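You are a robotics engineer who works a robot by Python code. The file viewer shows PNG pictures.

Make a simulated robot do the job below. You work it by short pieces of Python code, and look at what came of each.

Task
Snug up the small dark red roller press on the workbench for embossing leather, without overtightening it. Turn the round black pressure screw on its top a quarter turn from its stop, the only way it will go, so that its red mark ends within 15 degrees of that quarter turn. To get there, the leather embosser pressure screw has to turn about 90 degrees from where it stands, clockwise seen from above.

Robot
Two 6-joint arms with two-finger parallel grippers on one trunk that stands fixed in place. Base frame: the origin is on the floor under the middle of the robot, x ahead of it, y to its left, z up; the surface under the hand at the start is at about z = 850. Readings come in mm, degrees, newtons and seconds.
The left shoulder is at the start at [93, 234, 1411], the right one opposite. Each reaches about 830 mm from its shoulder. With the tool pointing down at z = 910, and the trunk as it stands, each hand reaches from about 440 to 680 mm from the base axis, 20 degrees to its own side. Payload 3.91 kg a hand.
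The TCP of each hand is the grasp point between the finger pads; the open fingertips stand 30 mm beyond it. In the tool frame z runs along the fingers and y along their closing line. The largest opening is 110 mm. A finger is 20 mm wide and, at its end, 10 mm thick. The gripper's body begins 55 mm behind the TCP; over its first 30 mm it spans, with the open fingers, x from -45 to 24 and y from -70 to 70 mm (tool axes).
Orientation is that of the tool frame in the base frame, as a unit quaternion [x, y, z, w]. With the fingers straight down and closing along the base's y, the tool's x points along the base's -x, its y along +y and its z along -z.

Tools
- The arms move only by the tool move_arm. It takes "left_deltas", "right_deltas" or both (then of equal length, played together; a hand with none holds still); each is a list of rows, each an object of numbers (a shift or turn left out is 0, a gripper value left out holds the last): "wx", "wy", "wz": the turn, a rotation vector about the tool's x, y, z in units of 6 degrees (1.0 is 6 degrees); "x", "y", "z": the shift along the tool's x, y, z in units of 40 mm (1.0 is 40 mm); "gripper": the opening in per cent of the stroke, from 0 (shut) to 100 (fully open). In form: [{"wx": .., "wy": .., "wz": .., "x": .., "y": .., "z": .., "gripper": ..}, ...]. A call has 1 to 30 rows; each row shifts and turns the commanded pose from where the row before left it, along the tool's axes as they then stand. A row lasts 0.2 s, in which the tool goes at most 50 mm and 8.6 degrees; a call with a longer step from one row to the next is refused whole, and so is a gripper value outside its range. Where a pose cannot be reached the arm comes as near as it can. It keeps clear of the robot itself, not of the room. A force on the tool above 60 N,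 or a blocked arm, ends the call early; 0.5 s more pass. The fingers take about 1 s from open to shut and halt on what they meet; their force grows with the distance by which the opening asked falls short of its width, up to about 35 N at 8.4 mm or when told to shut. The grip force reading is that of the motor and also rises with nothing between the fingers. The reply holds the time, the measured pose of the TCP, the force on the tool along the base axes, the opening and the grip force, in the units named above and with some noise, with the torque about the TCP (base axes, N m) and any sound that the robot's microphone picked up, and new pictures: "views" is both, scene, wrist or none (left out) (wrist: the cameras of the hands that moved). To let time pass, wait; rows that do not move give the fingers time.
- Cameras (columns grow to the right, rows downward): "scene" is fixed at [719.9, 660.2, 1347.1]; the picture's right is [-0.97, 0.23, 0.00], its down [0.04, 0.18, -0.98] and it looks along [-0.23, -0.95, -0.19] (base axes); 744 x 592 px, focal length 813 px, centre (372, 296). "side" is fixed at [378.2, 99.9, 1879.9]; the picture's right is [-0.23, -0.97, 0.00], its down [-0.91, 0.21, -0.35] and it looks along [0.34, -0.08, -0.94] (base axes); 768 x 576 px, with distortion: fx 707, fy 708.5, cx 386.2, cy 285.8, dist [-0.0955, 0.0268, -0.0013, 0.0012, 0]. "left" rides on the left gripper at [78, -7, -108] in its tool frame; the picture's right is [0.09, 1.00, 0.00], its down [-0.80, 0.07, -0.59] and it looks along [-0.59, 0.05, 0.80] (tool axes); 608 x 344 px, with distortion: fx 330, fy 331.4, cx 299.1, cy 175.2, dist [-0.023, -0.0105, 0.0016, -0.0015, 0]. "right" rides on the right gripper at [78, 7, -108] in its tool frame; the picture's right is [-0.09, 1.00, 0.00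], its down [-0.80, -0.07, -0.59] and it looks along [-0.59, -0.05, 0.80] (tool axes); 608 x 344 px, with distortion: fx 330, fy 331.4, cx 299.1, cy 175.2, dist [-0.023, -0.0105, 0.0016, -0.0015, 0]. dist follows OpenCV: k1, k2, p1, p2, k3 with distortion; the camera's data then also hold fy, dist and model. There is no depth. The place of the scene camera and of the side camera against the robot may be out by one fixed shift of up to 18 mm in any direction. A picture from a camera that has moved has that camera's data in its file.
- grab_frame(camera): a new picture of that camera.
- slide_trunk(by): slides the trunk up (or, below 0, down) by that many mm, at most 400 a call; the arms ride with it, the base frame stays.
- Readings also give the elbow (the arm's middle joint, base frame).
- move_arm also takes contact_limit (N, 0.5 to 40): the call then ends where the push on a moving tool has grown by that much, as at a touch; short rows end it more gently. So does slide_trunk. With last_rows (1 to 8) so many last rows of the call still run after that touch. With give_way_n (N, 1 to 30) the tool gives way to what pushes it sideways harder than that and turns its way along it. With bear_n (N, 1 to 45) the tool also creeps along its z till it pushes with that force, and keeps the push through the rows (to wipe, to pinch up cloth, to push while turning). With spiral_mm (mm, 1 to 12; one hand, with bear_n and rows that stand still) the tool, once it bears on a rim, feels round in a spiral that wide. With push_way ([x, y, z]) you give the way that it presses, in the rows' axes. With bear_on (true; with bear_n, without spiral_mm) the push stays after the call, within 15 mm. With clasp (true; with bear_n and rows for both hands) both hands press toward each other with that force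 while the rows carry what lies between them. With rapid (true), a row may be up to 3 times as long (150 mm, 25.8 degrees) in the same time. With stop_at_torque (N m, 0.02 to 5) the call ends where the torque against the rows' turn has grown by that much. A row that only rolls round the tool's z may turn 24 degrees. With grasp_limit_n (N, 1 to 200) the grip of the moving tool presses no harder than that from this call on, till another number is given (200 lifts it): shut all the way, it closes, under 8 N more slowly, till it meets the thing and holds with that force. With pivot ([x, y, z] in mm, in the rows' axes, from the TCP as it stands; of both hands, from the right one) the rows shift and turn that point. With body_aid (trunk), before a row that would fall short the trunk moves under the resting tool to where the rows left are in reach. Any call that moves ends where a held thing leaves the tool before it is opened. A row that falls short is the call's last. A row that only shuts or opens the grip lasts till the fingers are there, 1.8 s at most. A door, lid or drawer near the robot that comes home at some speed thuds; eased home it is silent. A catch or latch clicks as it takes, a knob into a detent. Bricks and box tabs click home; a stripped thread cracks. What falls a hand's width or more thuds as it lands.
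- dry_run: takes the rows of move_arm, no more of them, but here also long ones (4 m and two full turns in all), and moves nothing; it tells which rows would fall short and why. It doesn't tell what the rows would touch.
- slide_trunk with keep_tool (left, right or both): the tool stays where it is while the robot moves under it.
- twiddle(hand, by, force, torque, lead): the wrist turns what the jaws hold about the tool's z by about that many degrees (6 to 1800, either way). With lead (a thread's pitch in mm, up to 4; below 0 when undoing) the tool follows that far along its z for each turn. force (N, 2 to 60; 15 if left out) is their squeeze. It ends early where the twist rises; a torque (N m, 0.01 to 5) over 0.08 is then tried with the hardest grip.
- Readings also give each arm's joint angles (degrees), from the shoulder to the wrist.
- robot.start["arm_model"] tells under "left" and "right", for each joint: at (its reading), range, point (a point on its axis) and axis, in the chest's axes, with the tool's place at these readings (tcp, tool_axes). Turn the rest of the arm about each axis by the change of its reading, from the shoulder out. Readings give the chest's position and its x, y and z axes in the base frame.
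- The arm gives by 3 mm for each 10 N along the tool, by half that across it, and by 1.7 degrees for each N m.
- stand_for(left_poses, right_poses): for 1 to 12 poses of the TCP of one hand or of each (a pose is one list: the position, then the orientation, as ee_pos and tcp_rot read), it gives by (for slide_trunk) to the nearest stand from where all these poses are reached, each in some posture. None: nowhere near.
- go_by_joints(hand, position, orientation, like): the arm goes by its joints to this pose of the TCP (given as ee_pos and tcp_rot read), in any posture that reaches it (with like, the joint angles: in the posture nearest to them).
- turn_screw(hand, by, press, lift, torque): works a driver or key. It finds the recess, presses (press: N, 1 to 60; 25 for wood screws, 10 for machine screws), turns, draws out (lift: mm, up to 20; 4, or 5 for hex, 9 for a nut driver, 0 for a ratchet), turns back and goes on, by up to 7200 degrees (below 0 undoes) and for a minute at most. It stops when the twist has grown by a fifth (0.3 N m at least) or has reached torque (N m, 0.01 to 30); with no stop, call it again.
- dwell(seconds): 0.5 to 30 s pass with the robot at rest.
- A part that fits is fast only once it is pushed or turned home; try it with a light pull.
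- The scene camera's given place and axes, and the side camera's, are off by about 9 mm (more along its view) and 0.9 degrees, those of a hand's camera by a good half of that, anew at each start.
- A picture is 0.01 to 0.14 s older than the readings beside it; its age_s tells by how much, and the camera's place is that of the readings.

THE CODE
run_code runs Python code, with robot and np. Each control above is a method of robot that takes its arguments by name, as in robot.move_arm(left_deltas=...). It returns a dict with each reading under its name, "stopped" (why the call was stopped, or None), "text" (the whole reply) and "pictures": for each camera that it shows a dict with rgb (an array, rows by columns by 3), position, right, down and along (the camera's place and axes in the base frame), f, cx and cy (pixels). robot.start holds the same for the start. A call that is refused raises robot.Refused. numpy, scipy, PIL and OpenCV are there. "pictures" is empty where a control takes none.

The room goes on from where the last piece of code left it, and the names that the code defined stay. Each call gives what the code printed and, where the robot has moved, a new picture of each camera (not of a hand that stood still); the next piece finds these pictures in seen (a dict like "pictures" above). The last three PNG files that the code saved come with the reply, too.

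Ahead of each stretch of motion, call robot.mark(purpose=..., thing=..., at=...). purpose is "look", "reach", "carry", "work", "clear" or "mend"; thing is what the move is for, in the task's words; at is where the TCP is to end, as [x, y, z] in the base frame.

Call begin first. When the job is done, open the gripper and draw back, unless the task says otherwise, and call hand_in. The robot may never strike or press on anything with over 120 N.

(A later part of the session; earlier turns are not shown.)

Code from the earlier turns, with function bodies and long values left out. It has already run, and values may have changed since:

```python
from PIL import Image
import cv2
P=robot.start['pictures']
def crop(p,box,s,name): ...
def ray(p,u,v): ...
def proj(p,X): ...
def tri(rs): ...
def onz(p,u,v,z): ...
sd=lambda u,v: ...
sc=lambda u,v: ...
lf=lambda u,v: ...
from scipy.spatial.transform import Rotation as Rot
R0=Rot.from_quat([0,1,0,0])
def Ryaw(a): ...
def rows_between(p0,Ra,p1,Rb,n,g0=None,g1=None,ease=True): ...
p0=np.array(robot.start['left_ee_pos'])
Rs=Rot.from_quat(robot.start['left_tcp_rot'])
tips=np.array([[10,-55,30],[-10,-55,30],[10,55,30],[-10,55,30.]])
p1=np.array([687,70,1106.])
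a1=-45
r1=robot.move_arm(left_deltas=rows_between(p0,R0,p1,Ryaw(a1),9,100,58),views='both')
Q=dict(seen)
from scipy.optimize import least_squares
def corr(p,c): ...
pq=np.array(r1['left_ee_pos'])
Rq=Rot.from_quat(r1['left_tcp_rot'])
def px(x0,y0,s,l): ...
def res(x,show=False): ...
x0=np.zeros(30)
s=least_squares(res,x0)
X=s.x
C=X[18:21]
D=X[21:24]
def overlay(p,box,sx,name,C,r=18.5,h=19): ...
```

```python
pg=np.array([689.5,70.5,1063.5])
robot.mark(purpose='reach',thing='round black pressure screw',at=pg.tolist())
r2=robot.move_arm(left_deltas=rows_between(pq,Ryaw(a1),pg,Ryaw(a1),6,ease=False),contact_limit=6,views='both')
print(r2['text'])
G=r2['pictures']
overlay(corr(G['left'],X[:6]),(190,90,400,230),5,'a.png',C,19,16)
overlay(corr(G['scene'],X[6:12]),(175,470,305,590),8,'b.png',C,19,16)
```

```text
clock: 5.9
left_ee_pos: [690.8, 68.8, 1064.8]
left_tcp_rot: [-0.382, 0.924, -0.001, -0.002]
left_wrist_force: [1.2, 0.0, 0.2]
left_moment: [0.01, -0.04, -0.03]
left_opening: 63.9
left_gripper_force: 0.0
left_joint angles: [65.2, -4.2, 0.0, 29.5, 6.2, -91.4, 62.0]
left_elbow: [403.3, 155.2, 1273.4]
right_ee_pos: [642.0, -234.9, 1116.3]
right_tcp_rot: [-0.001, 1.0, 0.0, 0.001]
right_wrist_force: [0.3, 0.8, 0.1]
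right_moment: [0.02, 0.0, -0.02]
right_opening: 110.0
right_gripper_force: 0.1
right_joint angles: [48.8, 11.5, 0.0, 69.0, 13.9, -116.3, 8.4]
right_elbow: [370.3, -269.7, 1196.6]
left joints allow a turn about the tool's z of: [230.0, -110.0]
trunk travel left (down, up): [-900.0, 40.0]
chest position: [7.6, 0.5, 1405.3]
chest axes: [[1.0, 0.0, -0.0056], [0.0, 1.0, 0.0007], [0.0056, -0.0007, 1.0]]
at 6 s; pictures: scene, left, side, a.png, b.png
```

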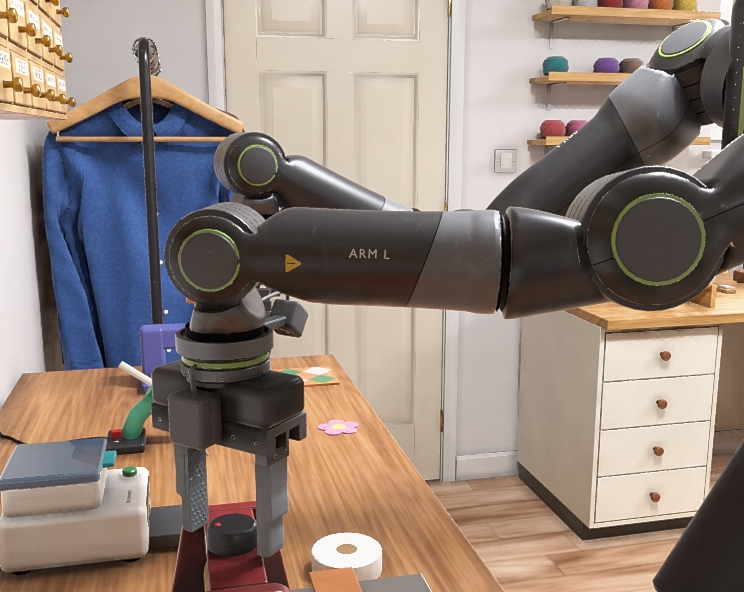

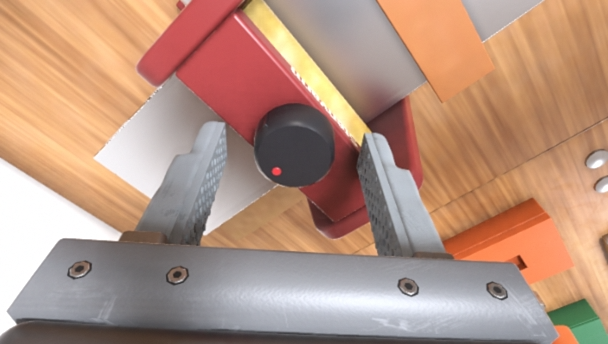

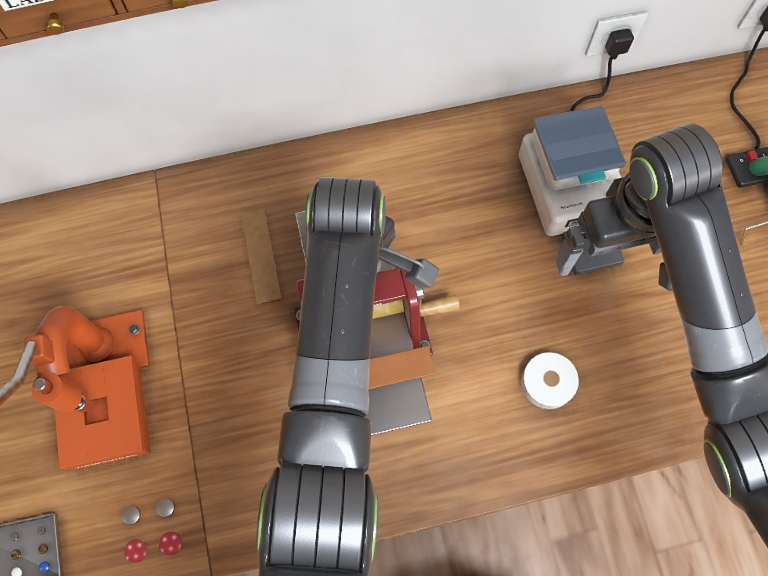

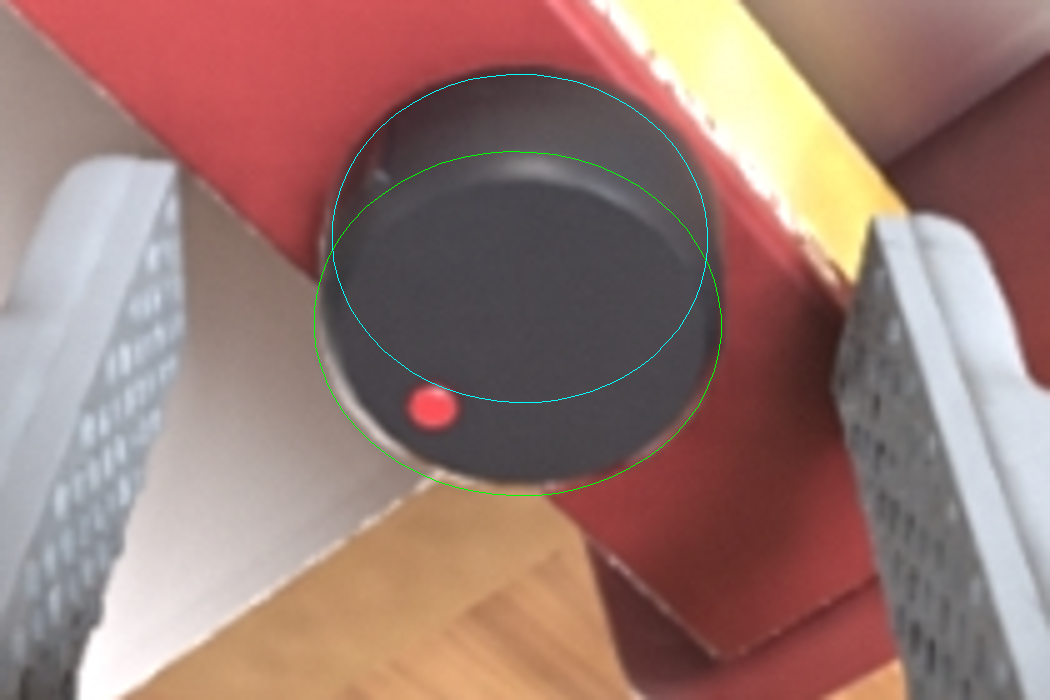

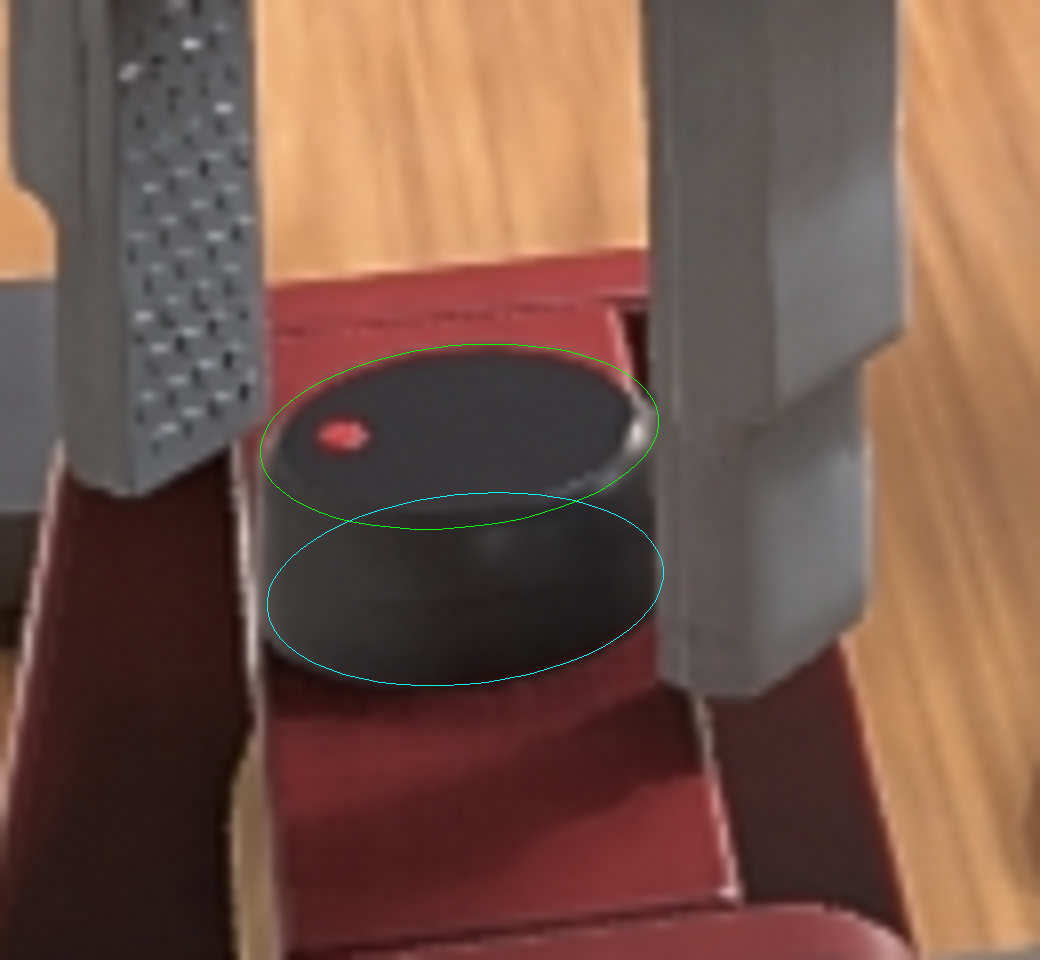

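```python
robot.mark(purpose='reach',thing='round black pressure screw',at=pg.tolist())
r3=robot.move_arm(left_deltas=[dict(x=0.4/40,y=0.7/40,z=1/40,gripper=45),dict(gripper=0)],grasp_limit_n=25,views='both')
print(r3['text'])
H=r3['pictures']
crop(H['left'],(190,90,400,230),5,'a.png')
crop(H['scene'],(175,470,305,590),8,'b.png')
```

```text
clock: 8.0
left_ee_pos: [690.0, 70.7, 1062.2]
left_tcp_rot: [-0.383, 0.924, -0.001, -0.001]
left_wrist_force: [0.3, 0.3, 0.2]
left_moment: [-0.01, -0.07, 0.0]
left_opening: 39.5
left_gripper_force: 21.4
left_joint angles: [65.0, -4.3, 0.0, 29.6, 5.9, -91.2, 62.3]
left_elbow: [404.2, 151.9, 1269.4]
right_ee_pos: [642.0, -234.7, 1116.2]
right_tcp_rot: [-0.001, 1.0, 0.0, 0.0]
right_wrist_force: [0.4, -0.7, 0.6]
right_moment: [0.01, -0.04, 0.01]
right_opening: 110.0
right_gripper_force: 0.1
right_joint angles: [48.7, 11.5, 0.0, 69.0, 13.9, -116.3, 8.5]
right_elbow: [370.3, -269.7, 1196.6]
left joints allow a turn about the tool's z of: [230.0, -110.0]
trunk travel left (down, up): [-900.0, 40.0]
chest position: [7.8, 0.9, 1405.3]
chest axes: [[1.0, 0.0, -0.0057], [0.0, 1.0, 0.0004], [0.0057, -0.0004, 1.0]]
at 8 s; pictures: scene, left, side, a.png, b.png
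```

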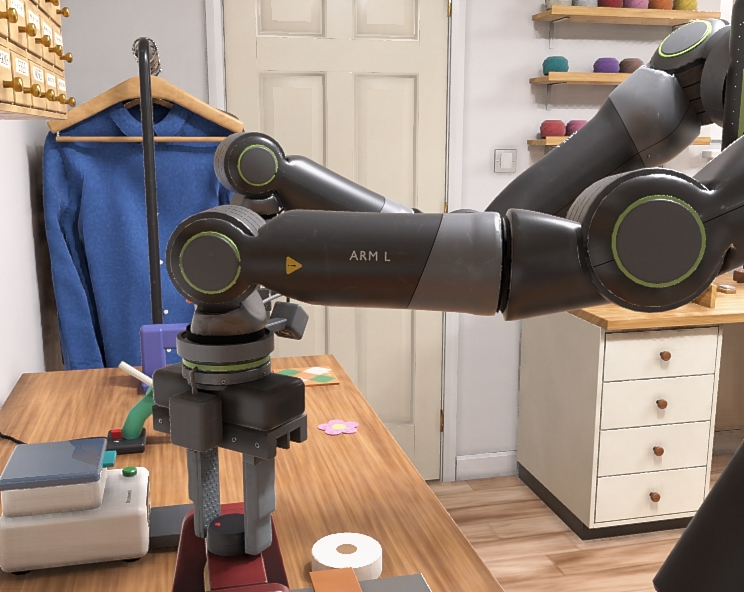

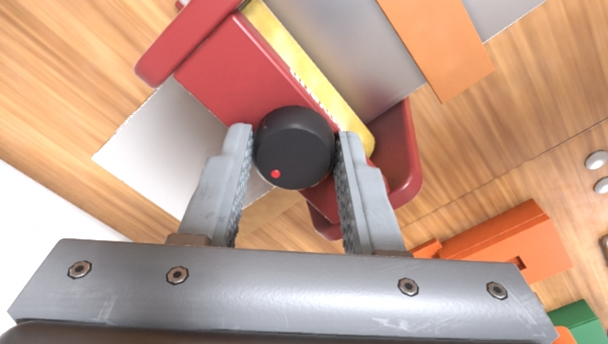

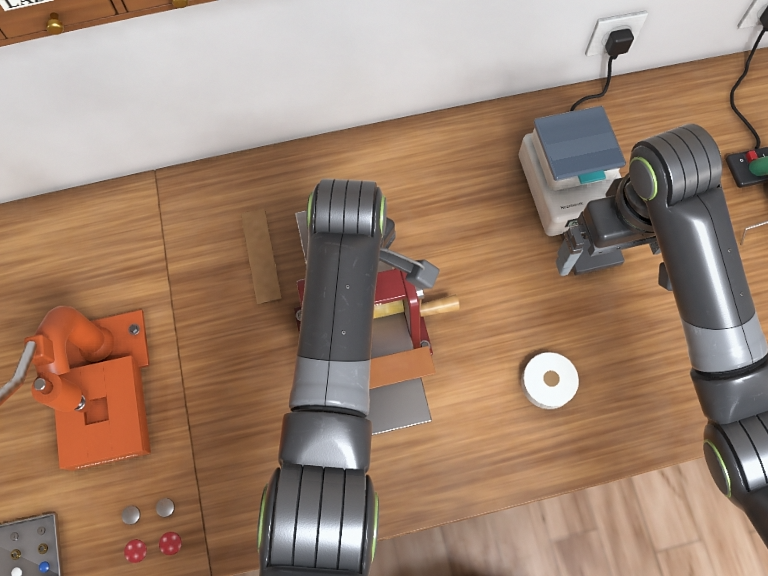

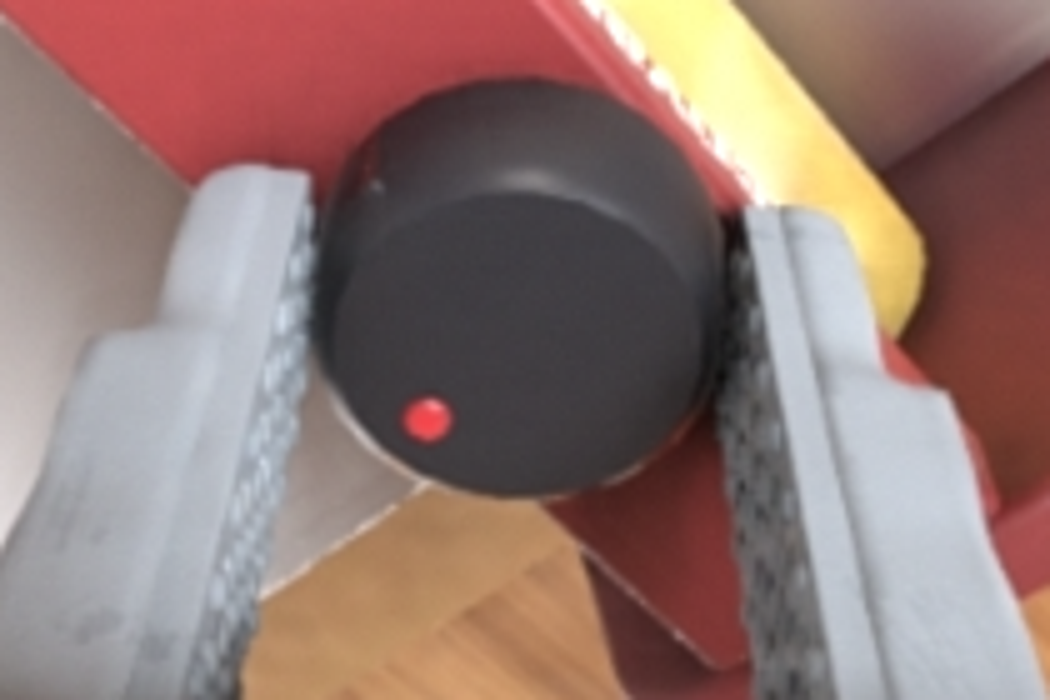

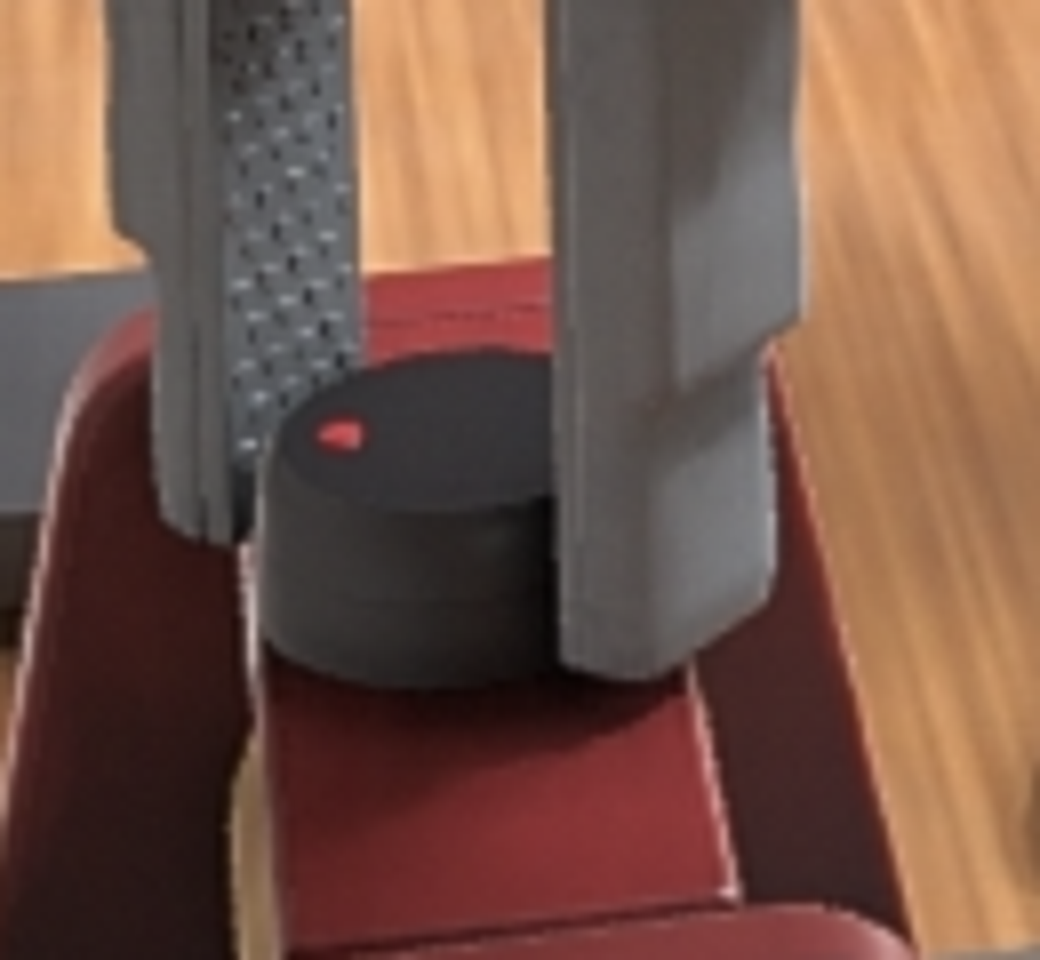

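```python
robot.mark(purpose='work',thing='round black pressure screw',at=[690,70.5,1062.5])
steps=[3,6]+[8]*9+[6,3]
print(sum(steps))
r4=robot.move_arm(left_deltas=[dict(wz=s_/6) for s_ in steps],stop_at_torque=0.8,views='both')
print(r4['stopped']);print(r4['text'])
J=r4['pictures']
crop(J['left'],(190,90,400,230),5,'a.png')
crop(J['scene'],(175,470,305,590),8,'b.png')
```

```text
90
None
clock: 11.0
left_ee_pos: [690.0, 70.5, 1062.2]
left_tcp_rot: [0.386, 0.923, 0.0, 0.0]
left_wrist_force: [-0.5, 3.7, 2.9]
left_moment: [-0.01, -0.11, 0.02]
left_opening: 39.5
left_gripper_force: 20.7
left_joint angles: [65.3, -4.4, 0.0, 29.0, 5.9, -91.0, -28.2]
left_elbow: [405.1, 150.3, 1272.4]
right_ee_pos: [641.7, -235.8, 1115.6]
right_tcp_rot: [-0.001, 1.0, 0.0, 0.001]
right_wrist_force: [0.1, -0.2, -0.1]
right_moment: [-0.03, 0.0, 0.01]
right_opening: 110.0
right_gripper_force: 0.2
right_joint angles: [48.7, 11.5, 0.0, 69.0, 13.9, -116.3, 8.5]
right_elbow: [369.9, -267.3, 1195.3]
left joints allow a turn about the tool's z of: [140.0, -200.0]
trunk travel left (down, up): [-900.0, 40.0]
chest position: [7.8, -0.5, 1404.5]
chest axes: [[1.0, 0.0001, -0.0055], [-0.0001, 1.0, 0.0001], [0.0055, -0.0001, 1.0]]
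at 11 s; pictures: scene, left, side, a.png, b.png
```

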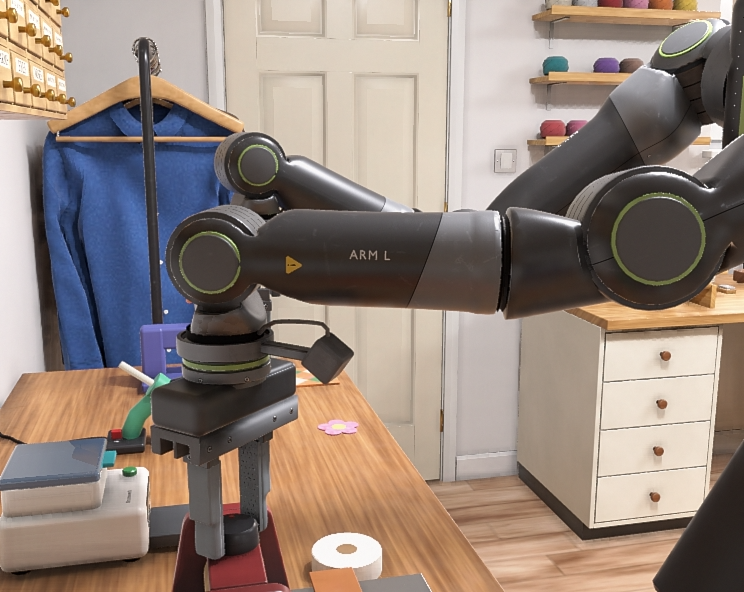

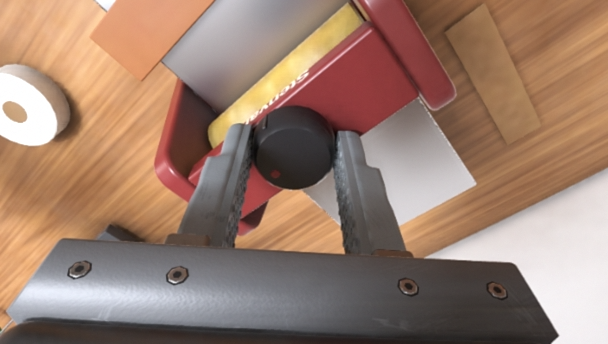

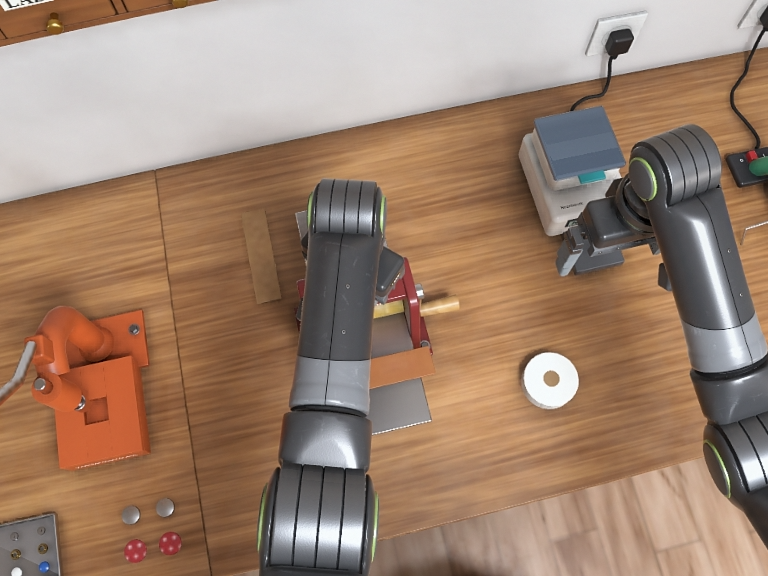

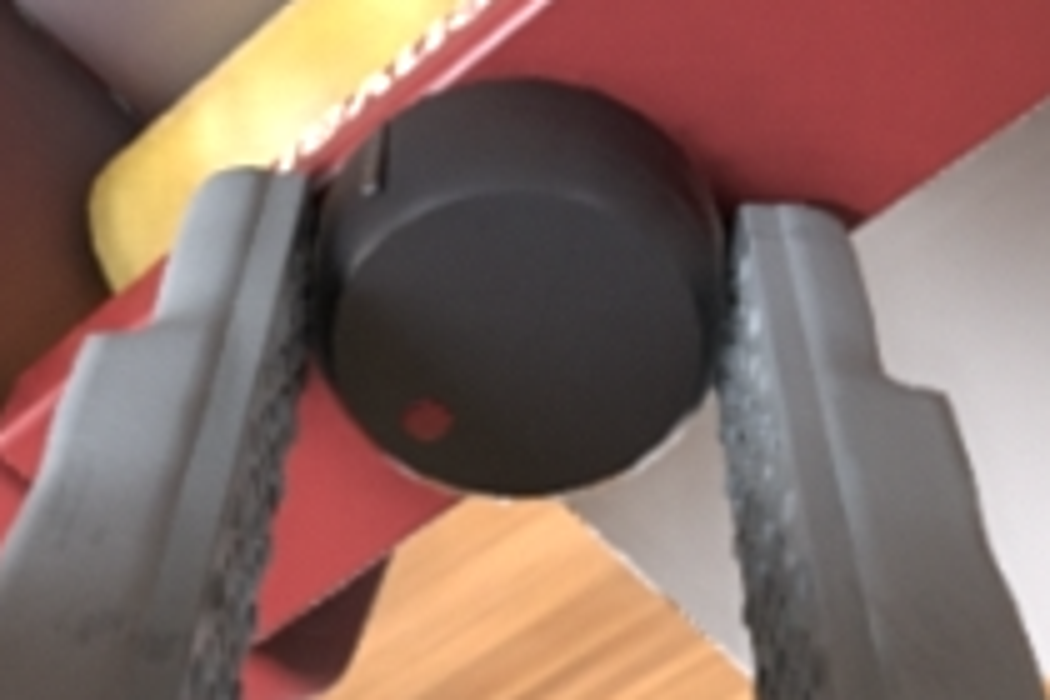

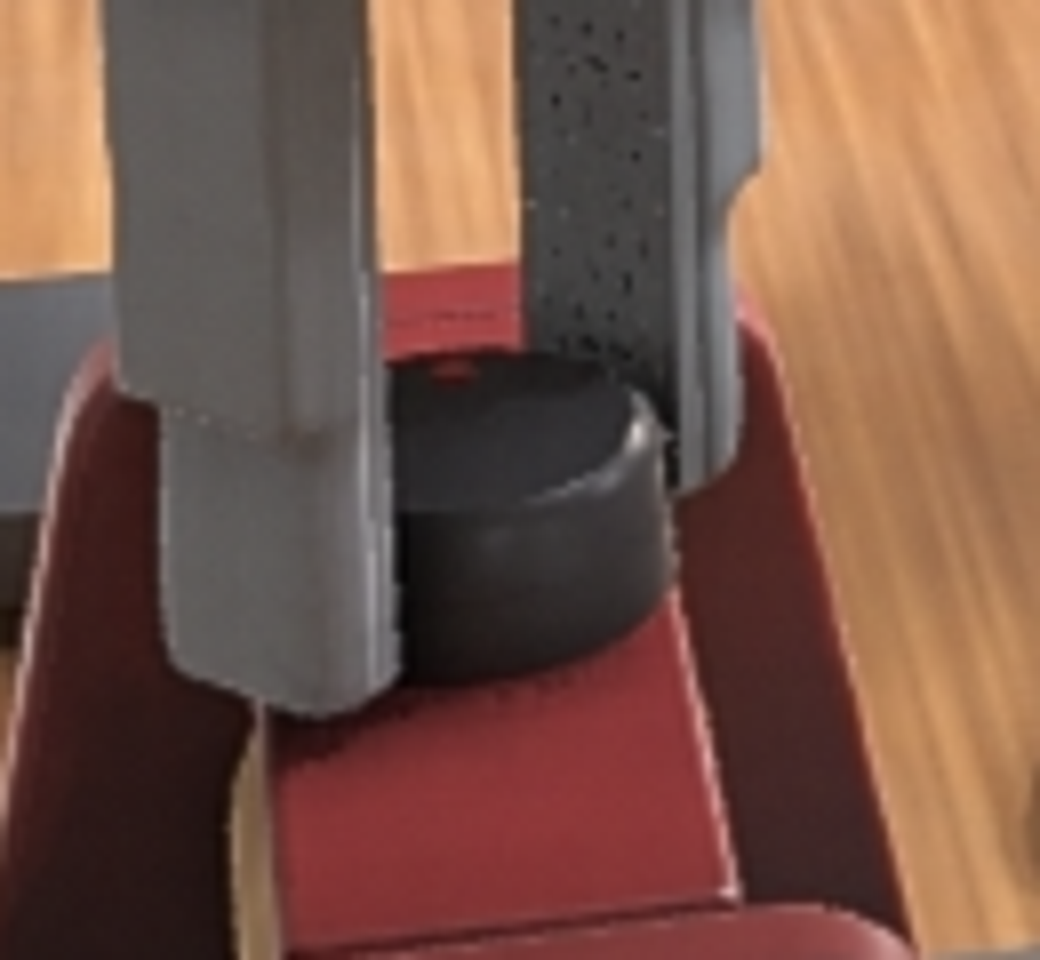

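```python
pa=np.array([690,70.5,1062.5]);pb=pa+[0,0,40];pc=np.array([650,110,1140.])
rows=[dict(gripper=62)]+rows_between(pa,Ryaw(45),pb,Ryaw(45),3,ease=False)+rows_between(pb,Ryaw(45),pc,Ryaw(45),4,62,100,ease=False)
t=robot.dry_run(left_deltas=rows)['text'];print(t)
if 'every row is in reach' in t:
    robot.mark(purpose='clear',thing='round black pressure screw',at=pc.tolist())
    r5=robot.move_arm(left_deltas=rows,views='both');print(r5['text'])
    K=r5['pictures']
    crop(K['left'],(0,0,608,344),2,'a.png')
    crop(K['scene'],(190,495,280,575),10,'b.png')
```

```text
every row is in reach
clock: 13.6
left_ee_pos: [647.7, 108.7, 1138.9]
left_tcp_rot: [0.385, 0.923, 0.001, 0.002]
left_wrist_force: [-0.5, -0.8, -0.7]
left_moment: [-0.02, -0.02, 0.02]
left_opening: 109.7
left_gripper_force: 0.1
left_joint angles: [55.5, -1.9, 0.0, 63.7, 5.3, -116.3, -29.5]
left_elbow: [381.8, 181.3, 1219.5]
right_ee_pos: [641.6, -236.1, 1115.7]
right_tcp_rot: [-0.001, 1.0, 0.0, 0.001]
right_wrist_force: [0.0, -0.3, -0.3]
right_moment: [-0.01, 0.0, 0.02]
right_opening: 110.0
right_gripper_force: 0.0
right_joint angles: [48.8, 11.5, 0.0, 69.0, 13.9, -116.3, 8.4]
right_elbow: [371.3, -269.0, 1198.4]
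left joints allow a turn about the tool's z of: [0.0, 0.0]
trunk travel left (down, up): [-900.0, 40.0]
chest position: [7.5, -0.7, 1404.5]
chest axes: [[1.0, 0.0, -0.0052], [0.0, 1.0, 0.0003], [0.0052, -0.0003, 1.0]]
at 14 s; pictures: scene, left, side, a.png, b.png
```

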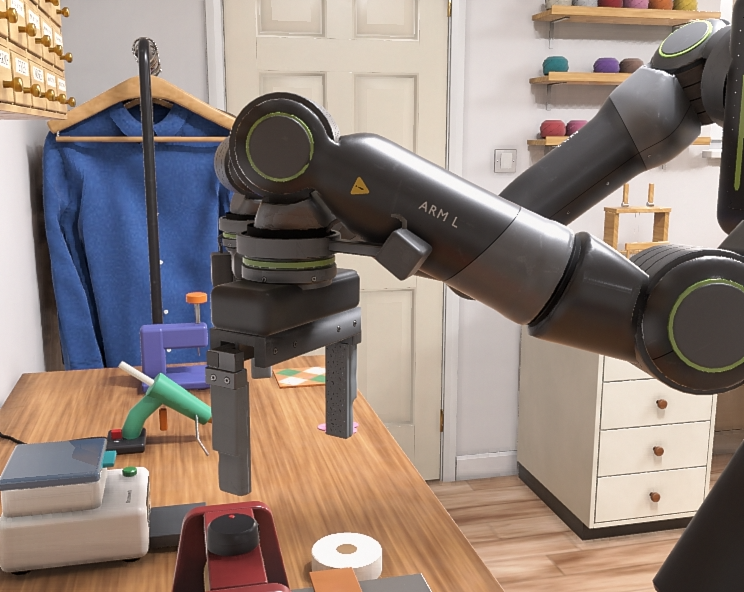

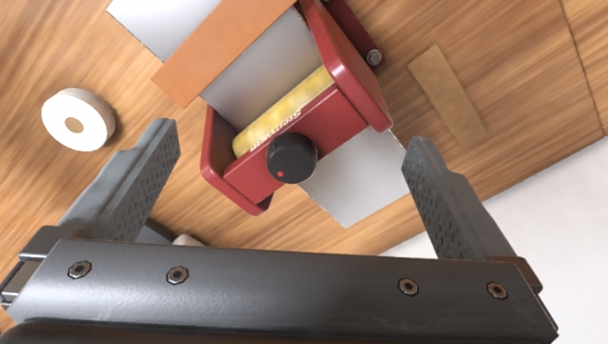

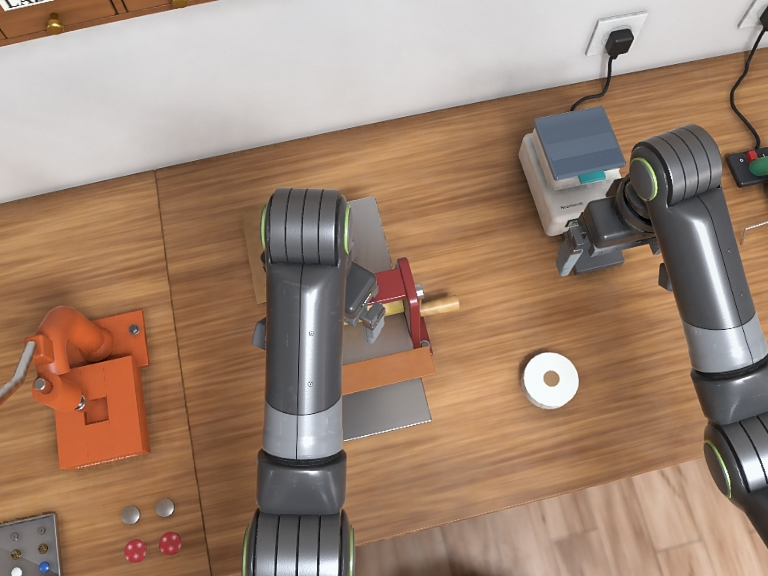

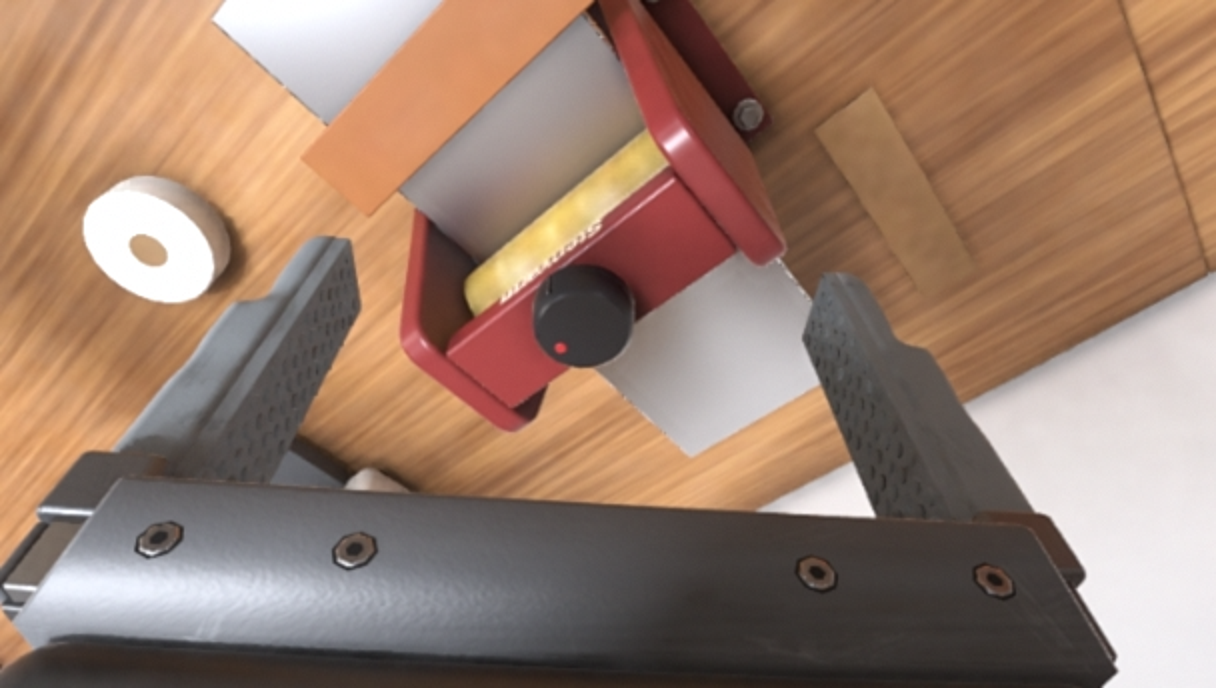

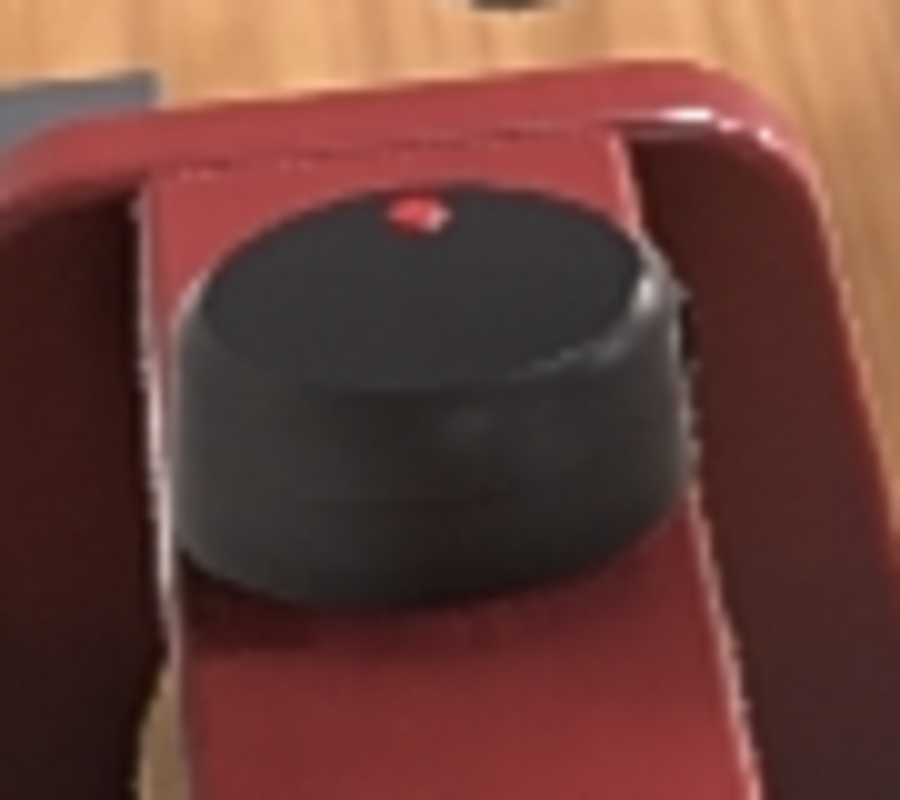

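```python
S=corr(K['scene'],X[6:12])
c=onz(S,*px(190,495,10,[(425,288)])[0],C[2])
for uv in [(279,294),(418,214)]:
    d=onz(S,*px(190,495,10,[uv])[0],D[2])-c; print(d.round(1),np.degrees(np.arctan2(d[1],d[0])).round(1))
L=corr(K['left'],X[:6])
d=onz(L,*px(0,0,2,[(560,348)])[0],D[2])-onz(L,*px(0,0,2,[(583,327)])[0],C[2]);print(d.round(1),np.degrees(np.arctan2(d[1],d[0])).round(1))
```

```text
[11.1  0.8  1.2] 4.0
[ -0.2 -10.2   1.2] -91.3
[  1.  -12.4   1.2] -85.3
at 14 s; pictures: none, as the robot has not moved
```

Request:
hand_in()

```text
Handed in.
```

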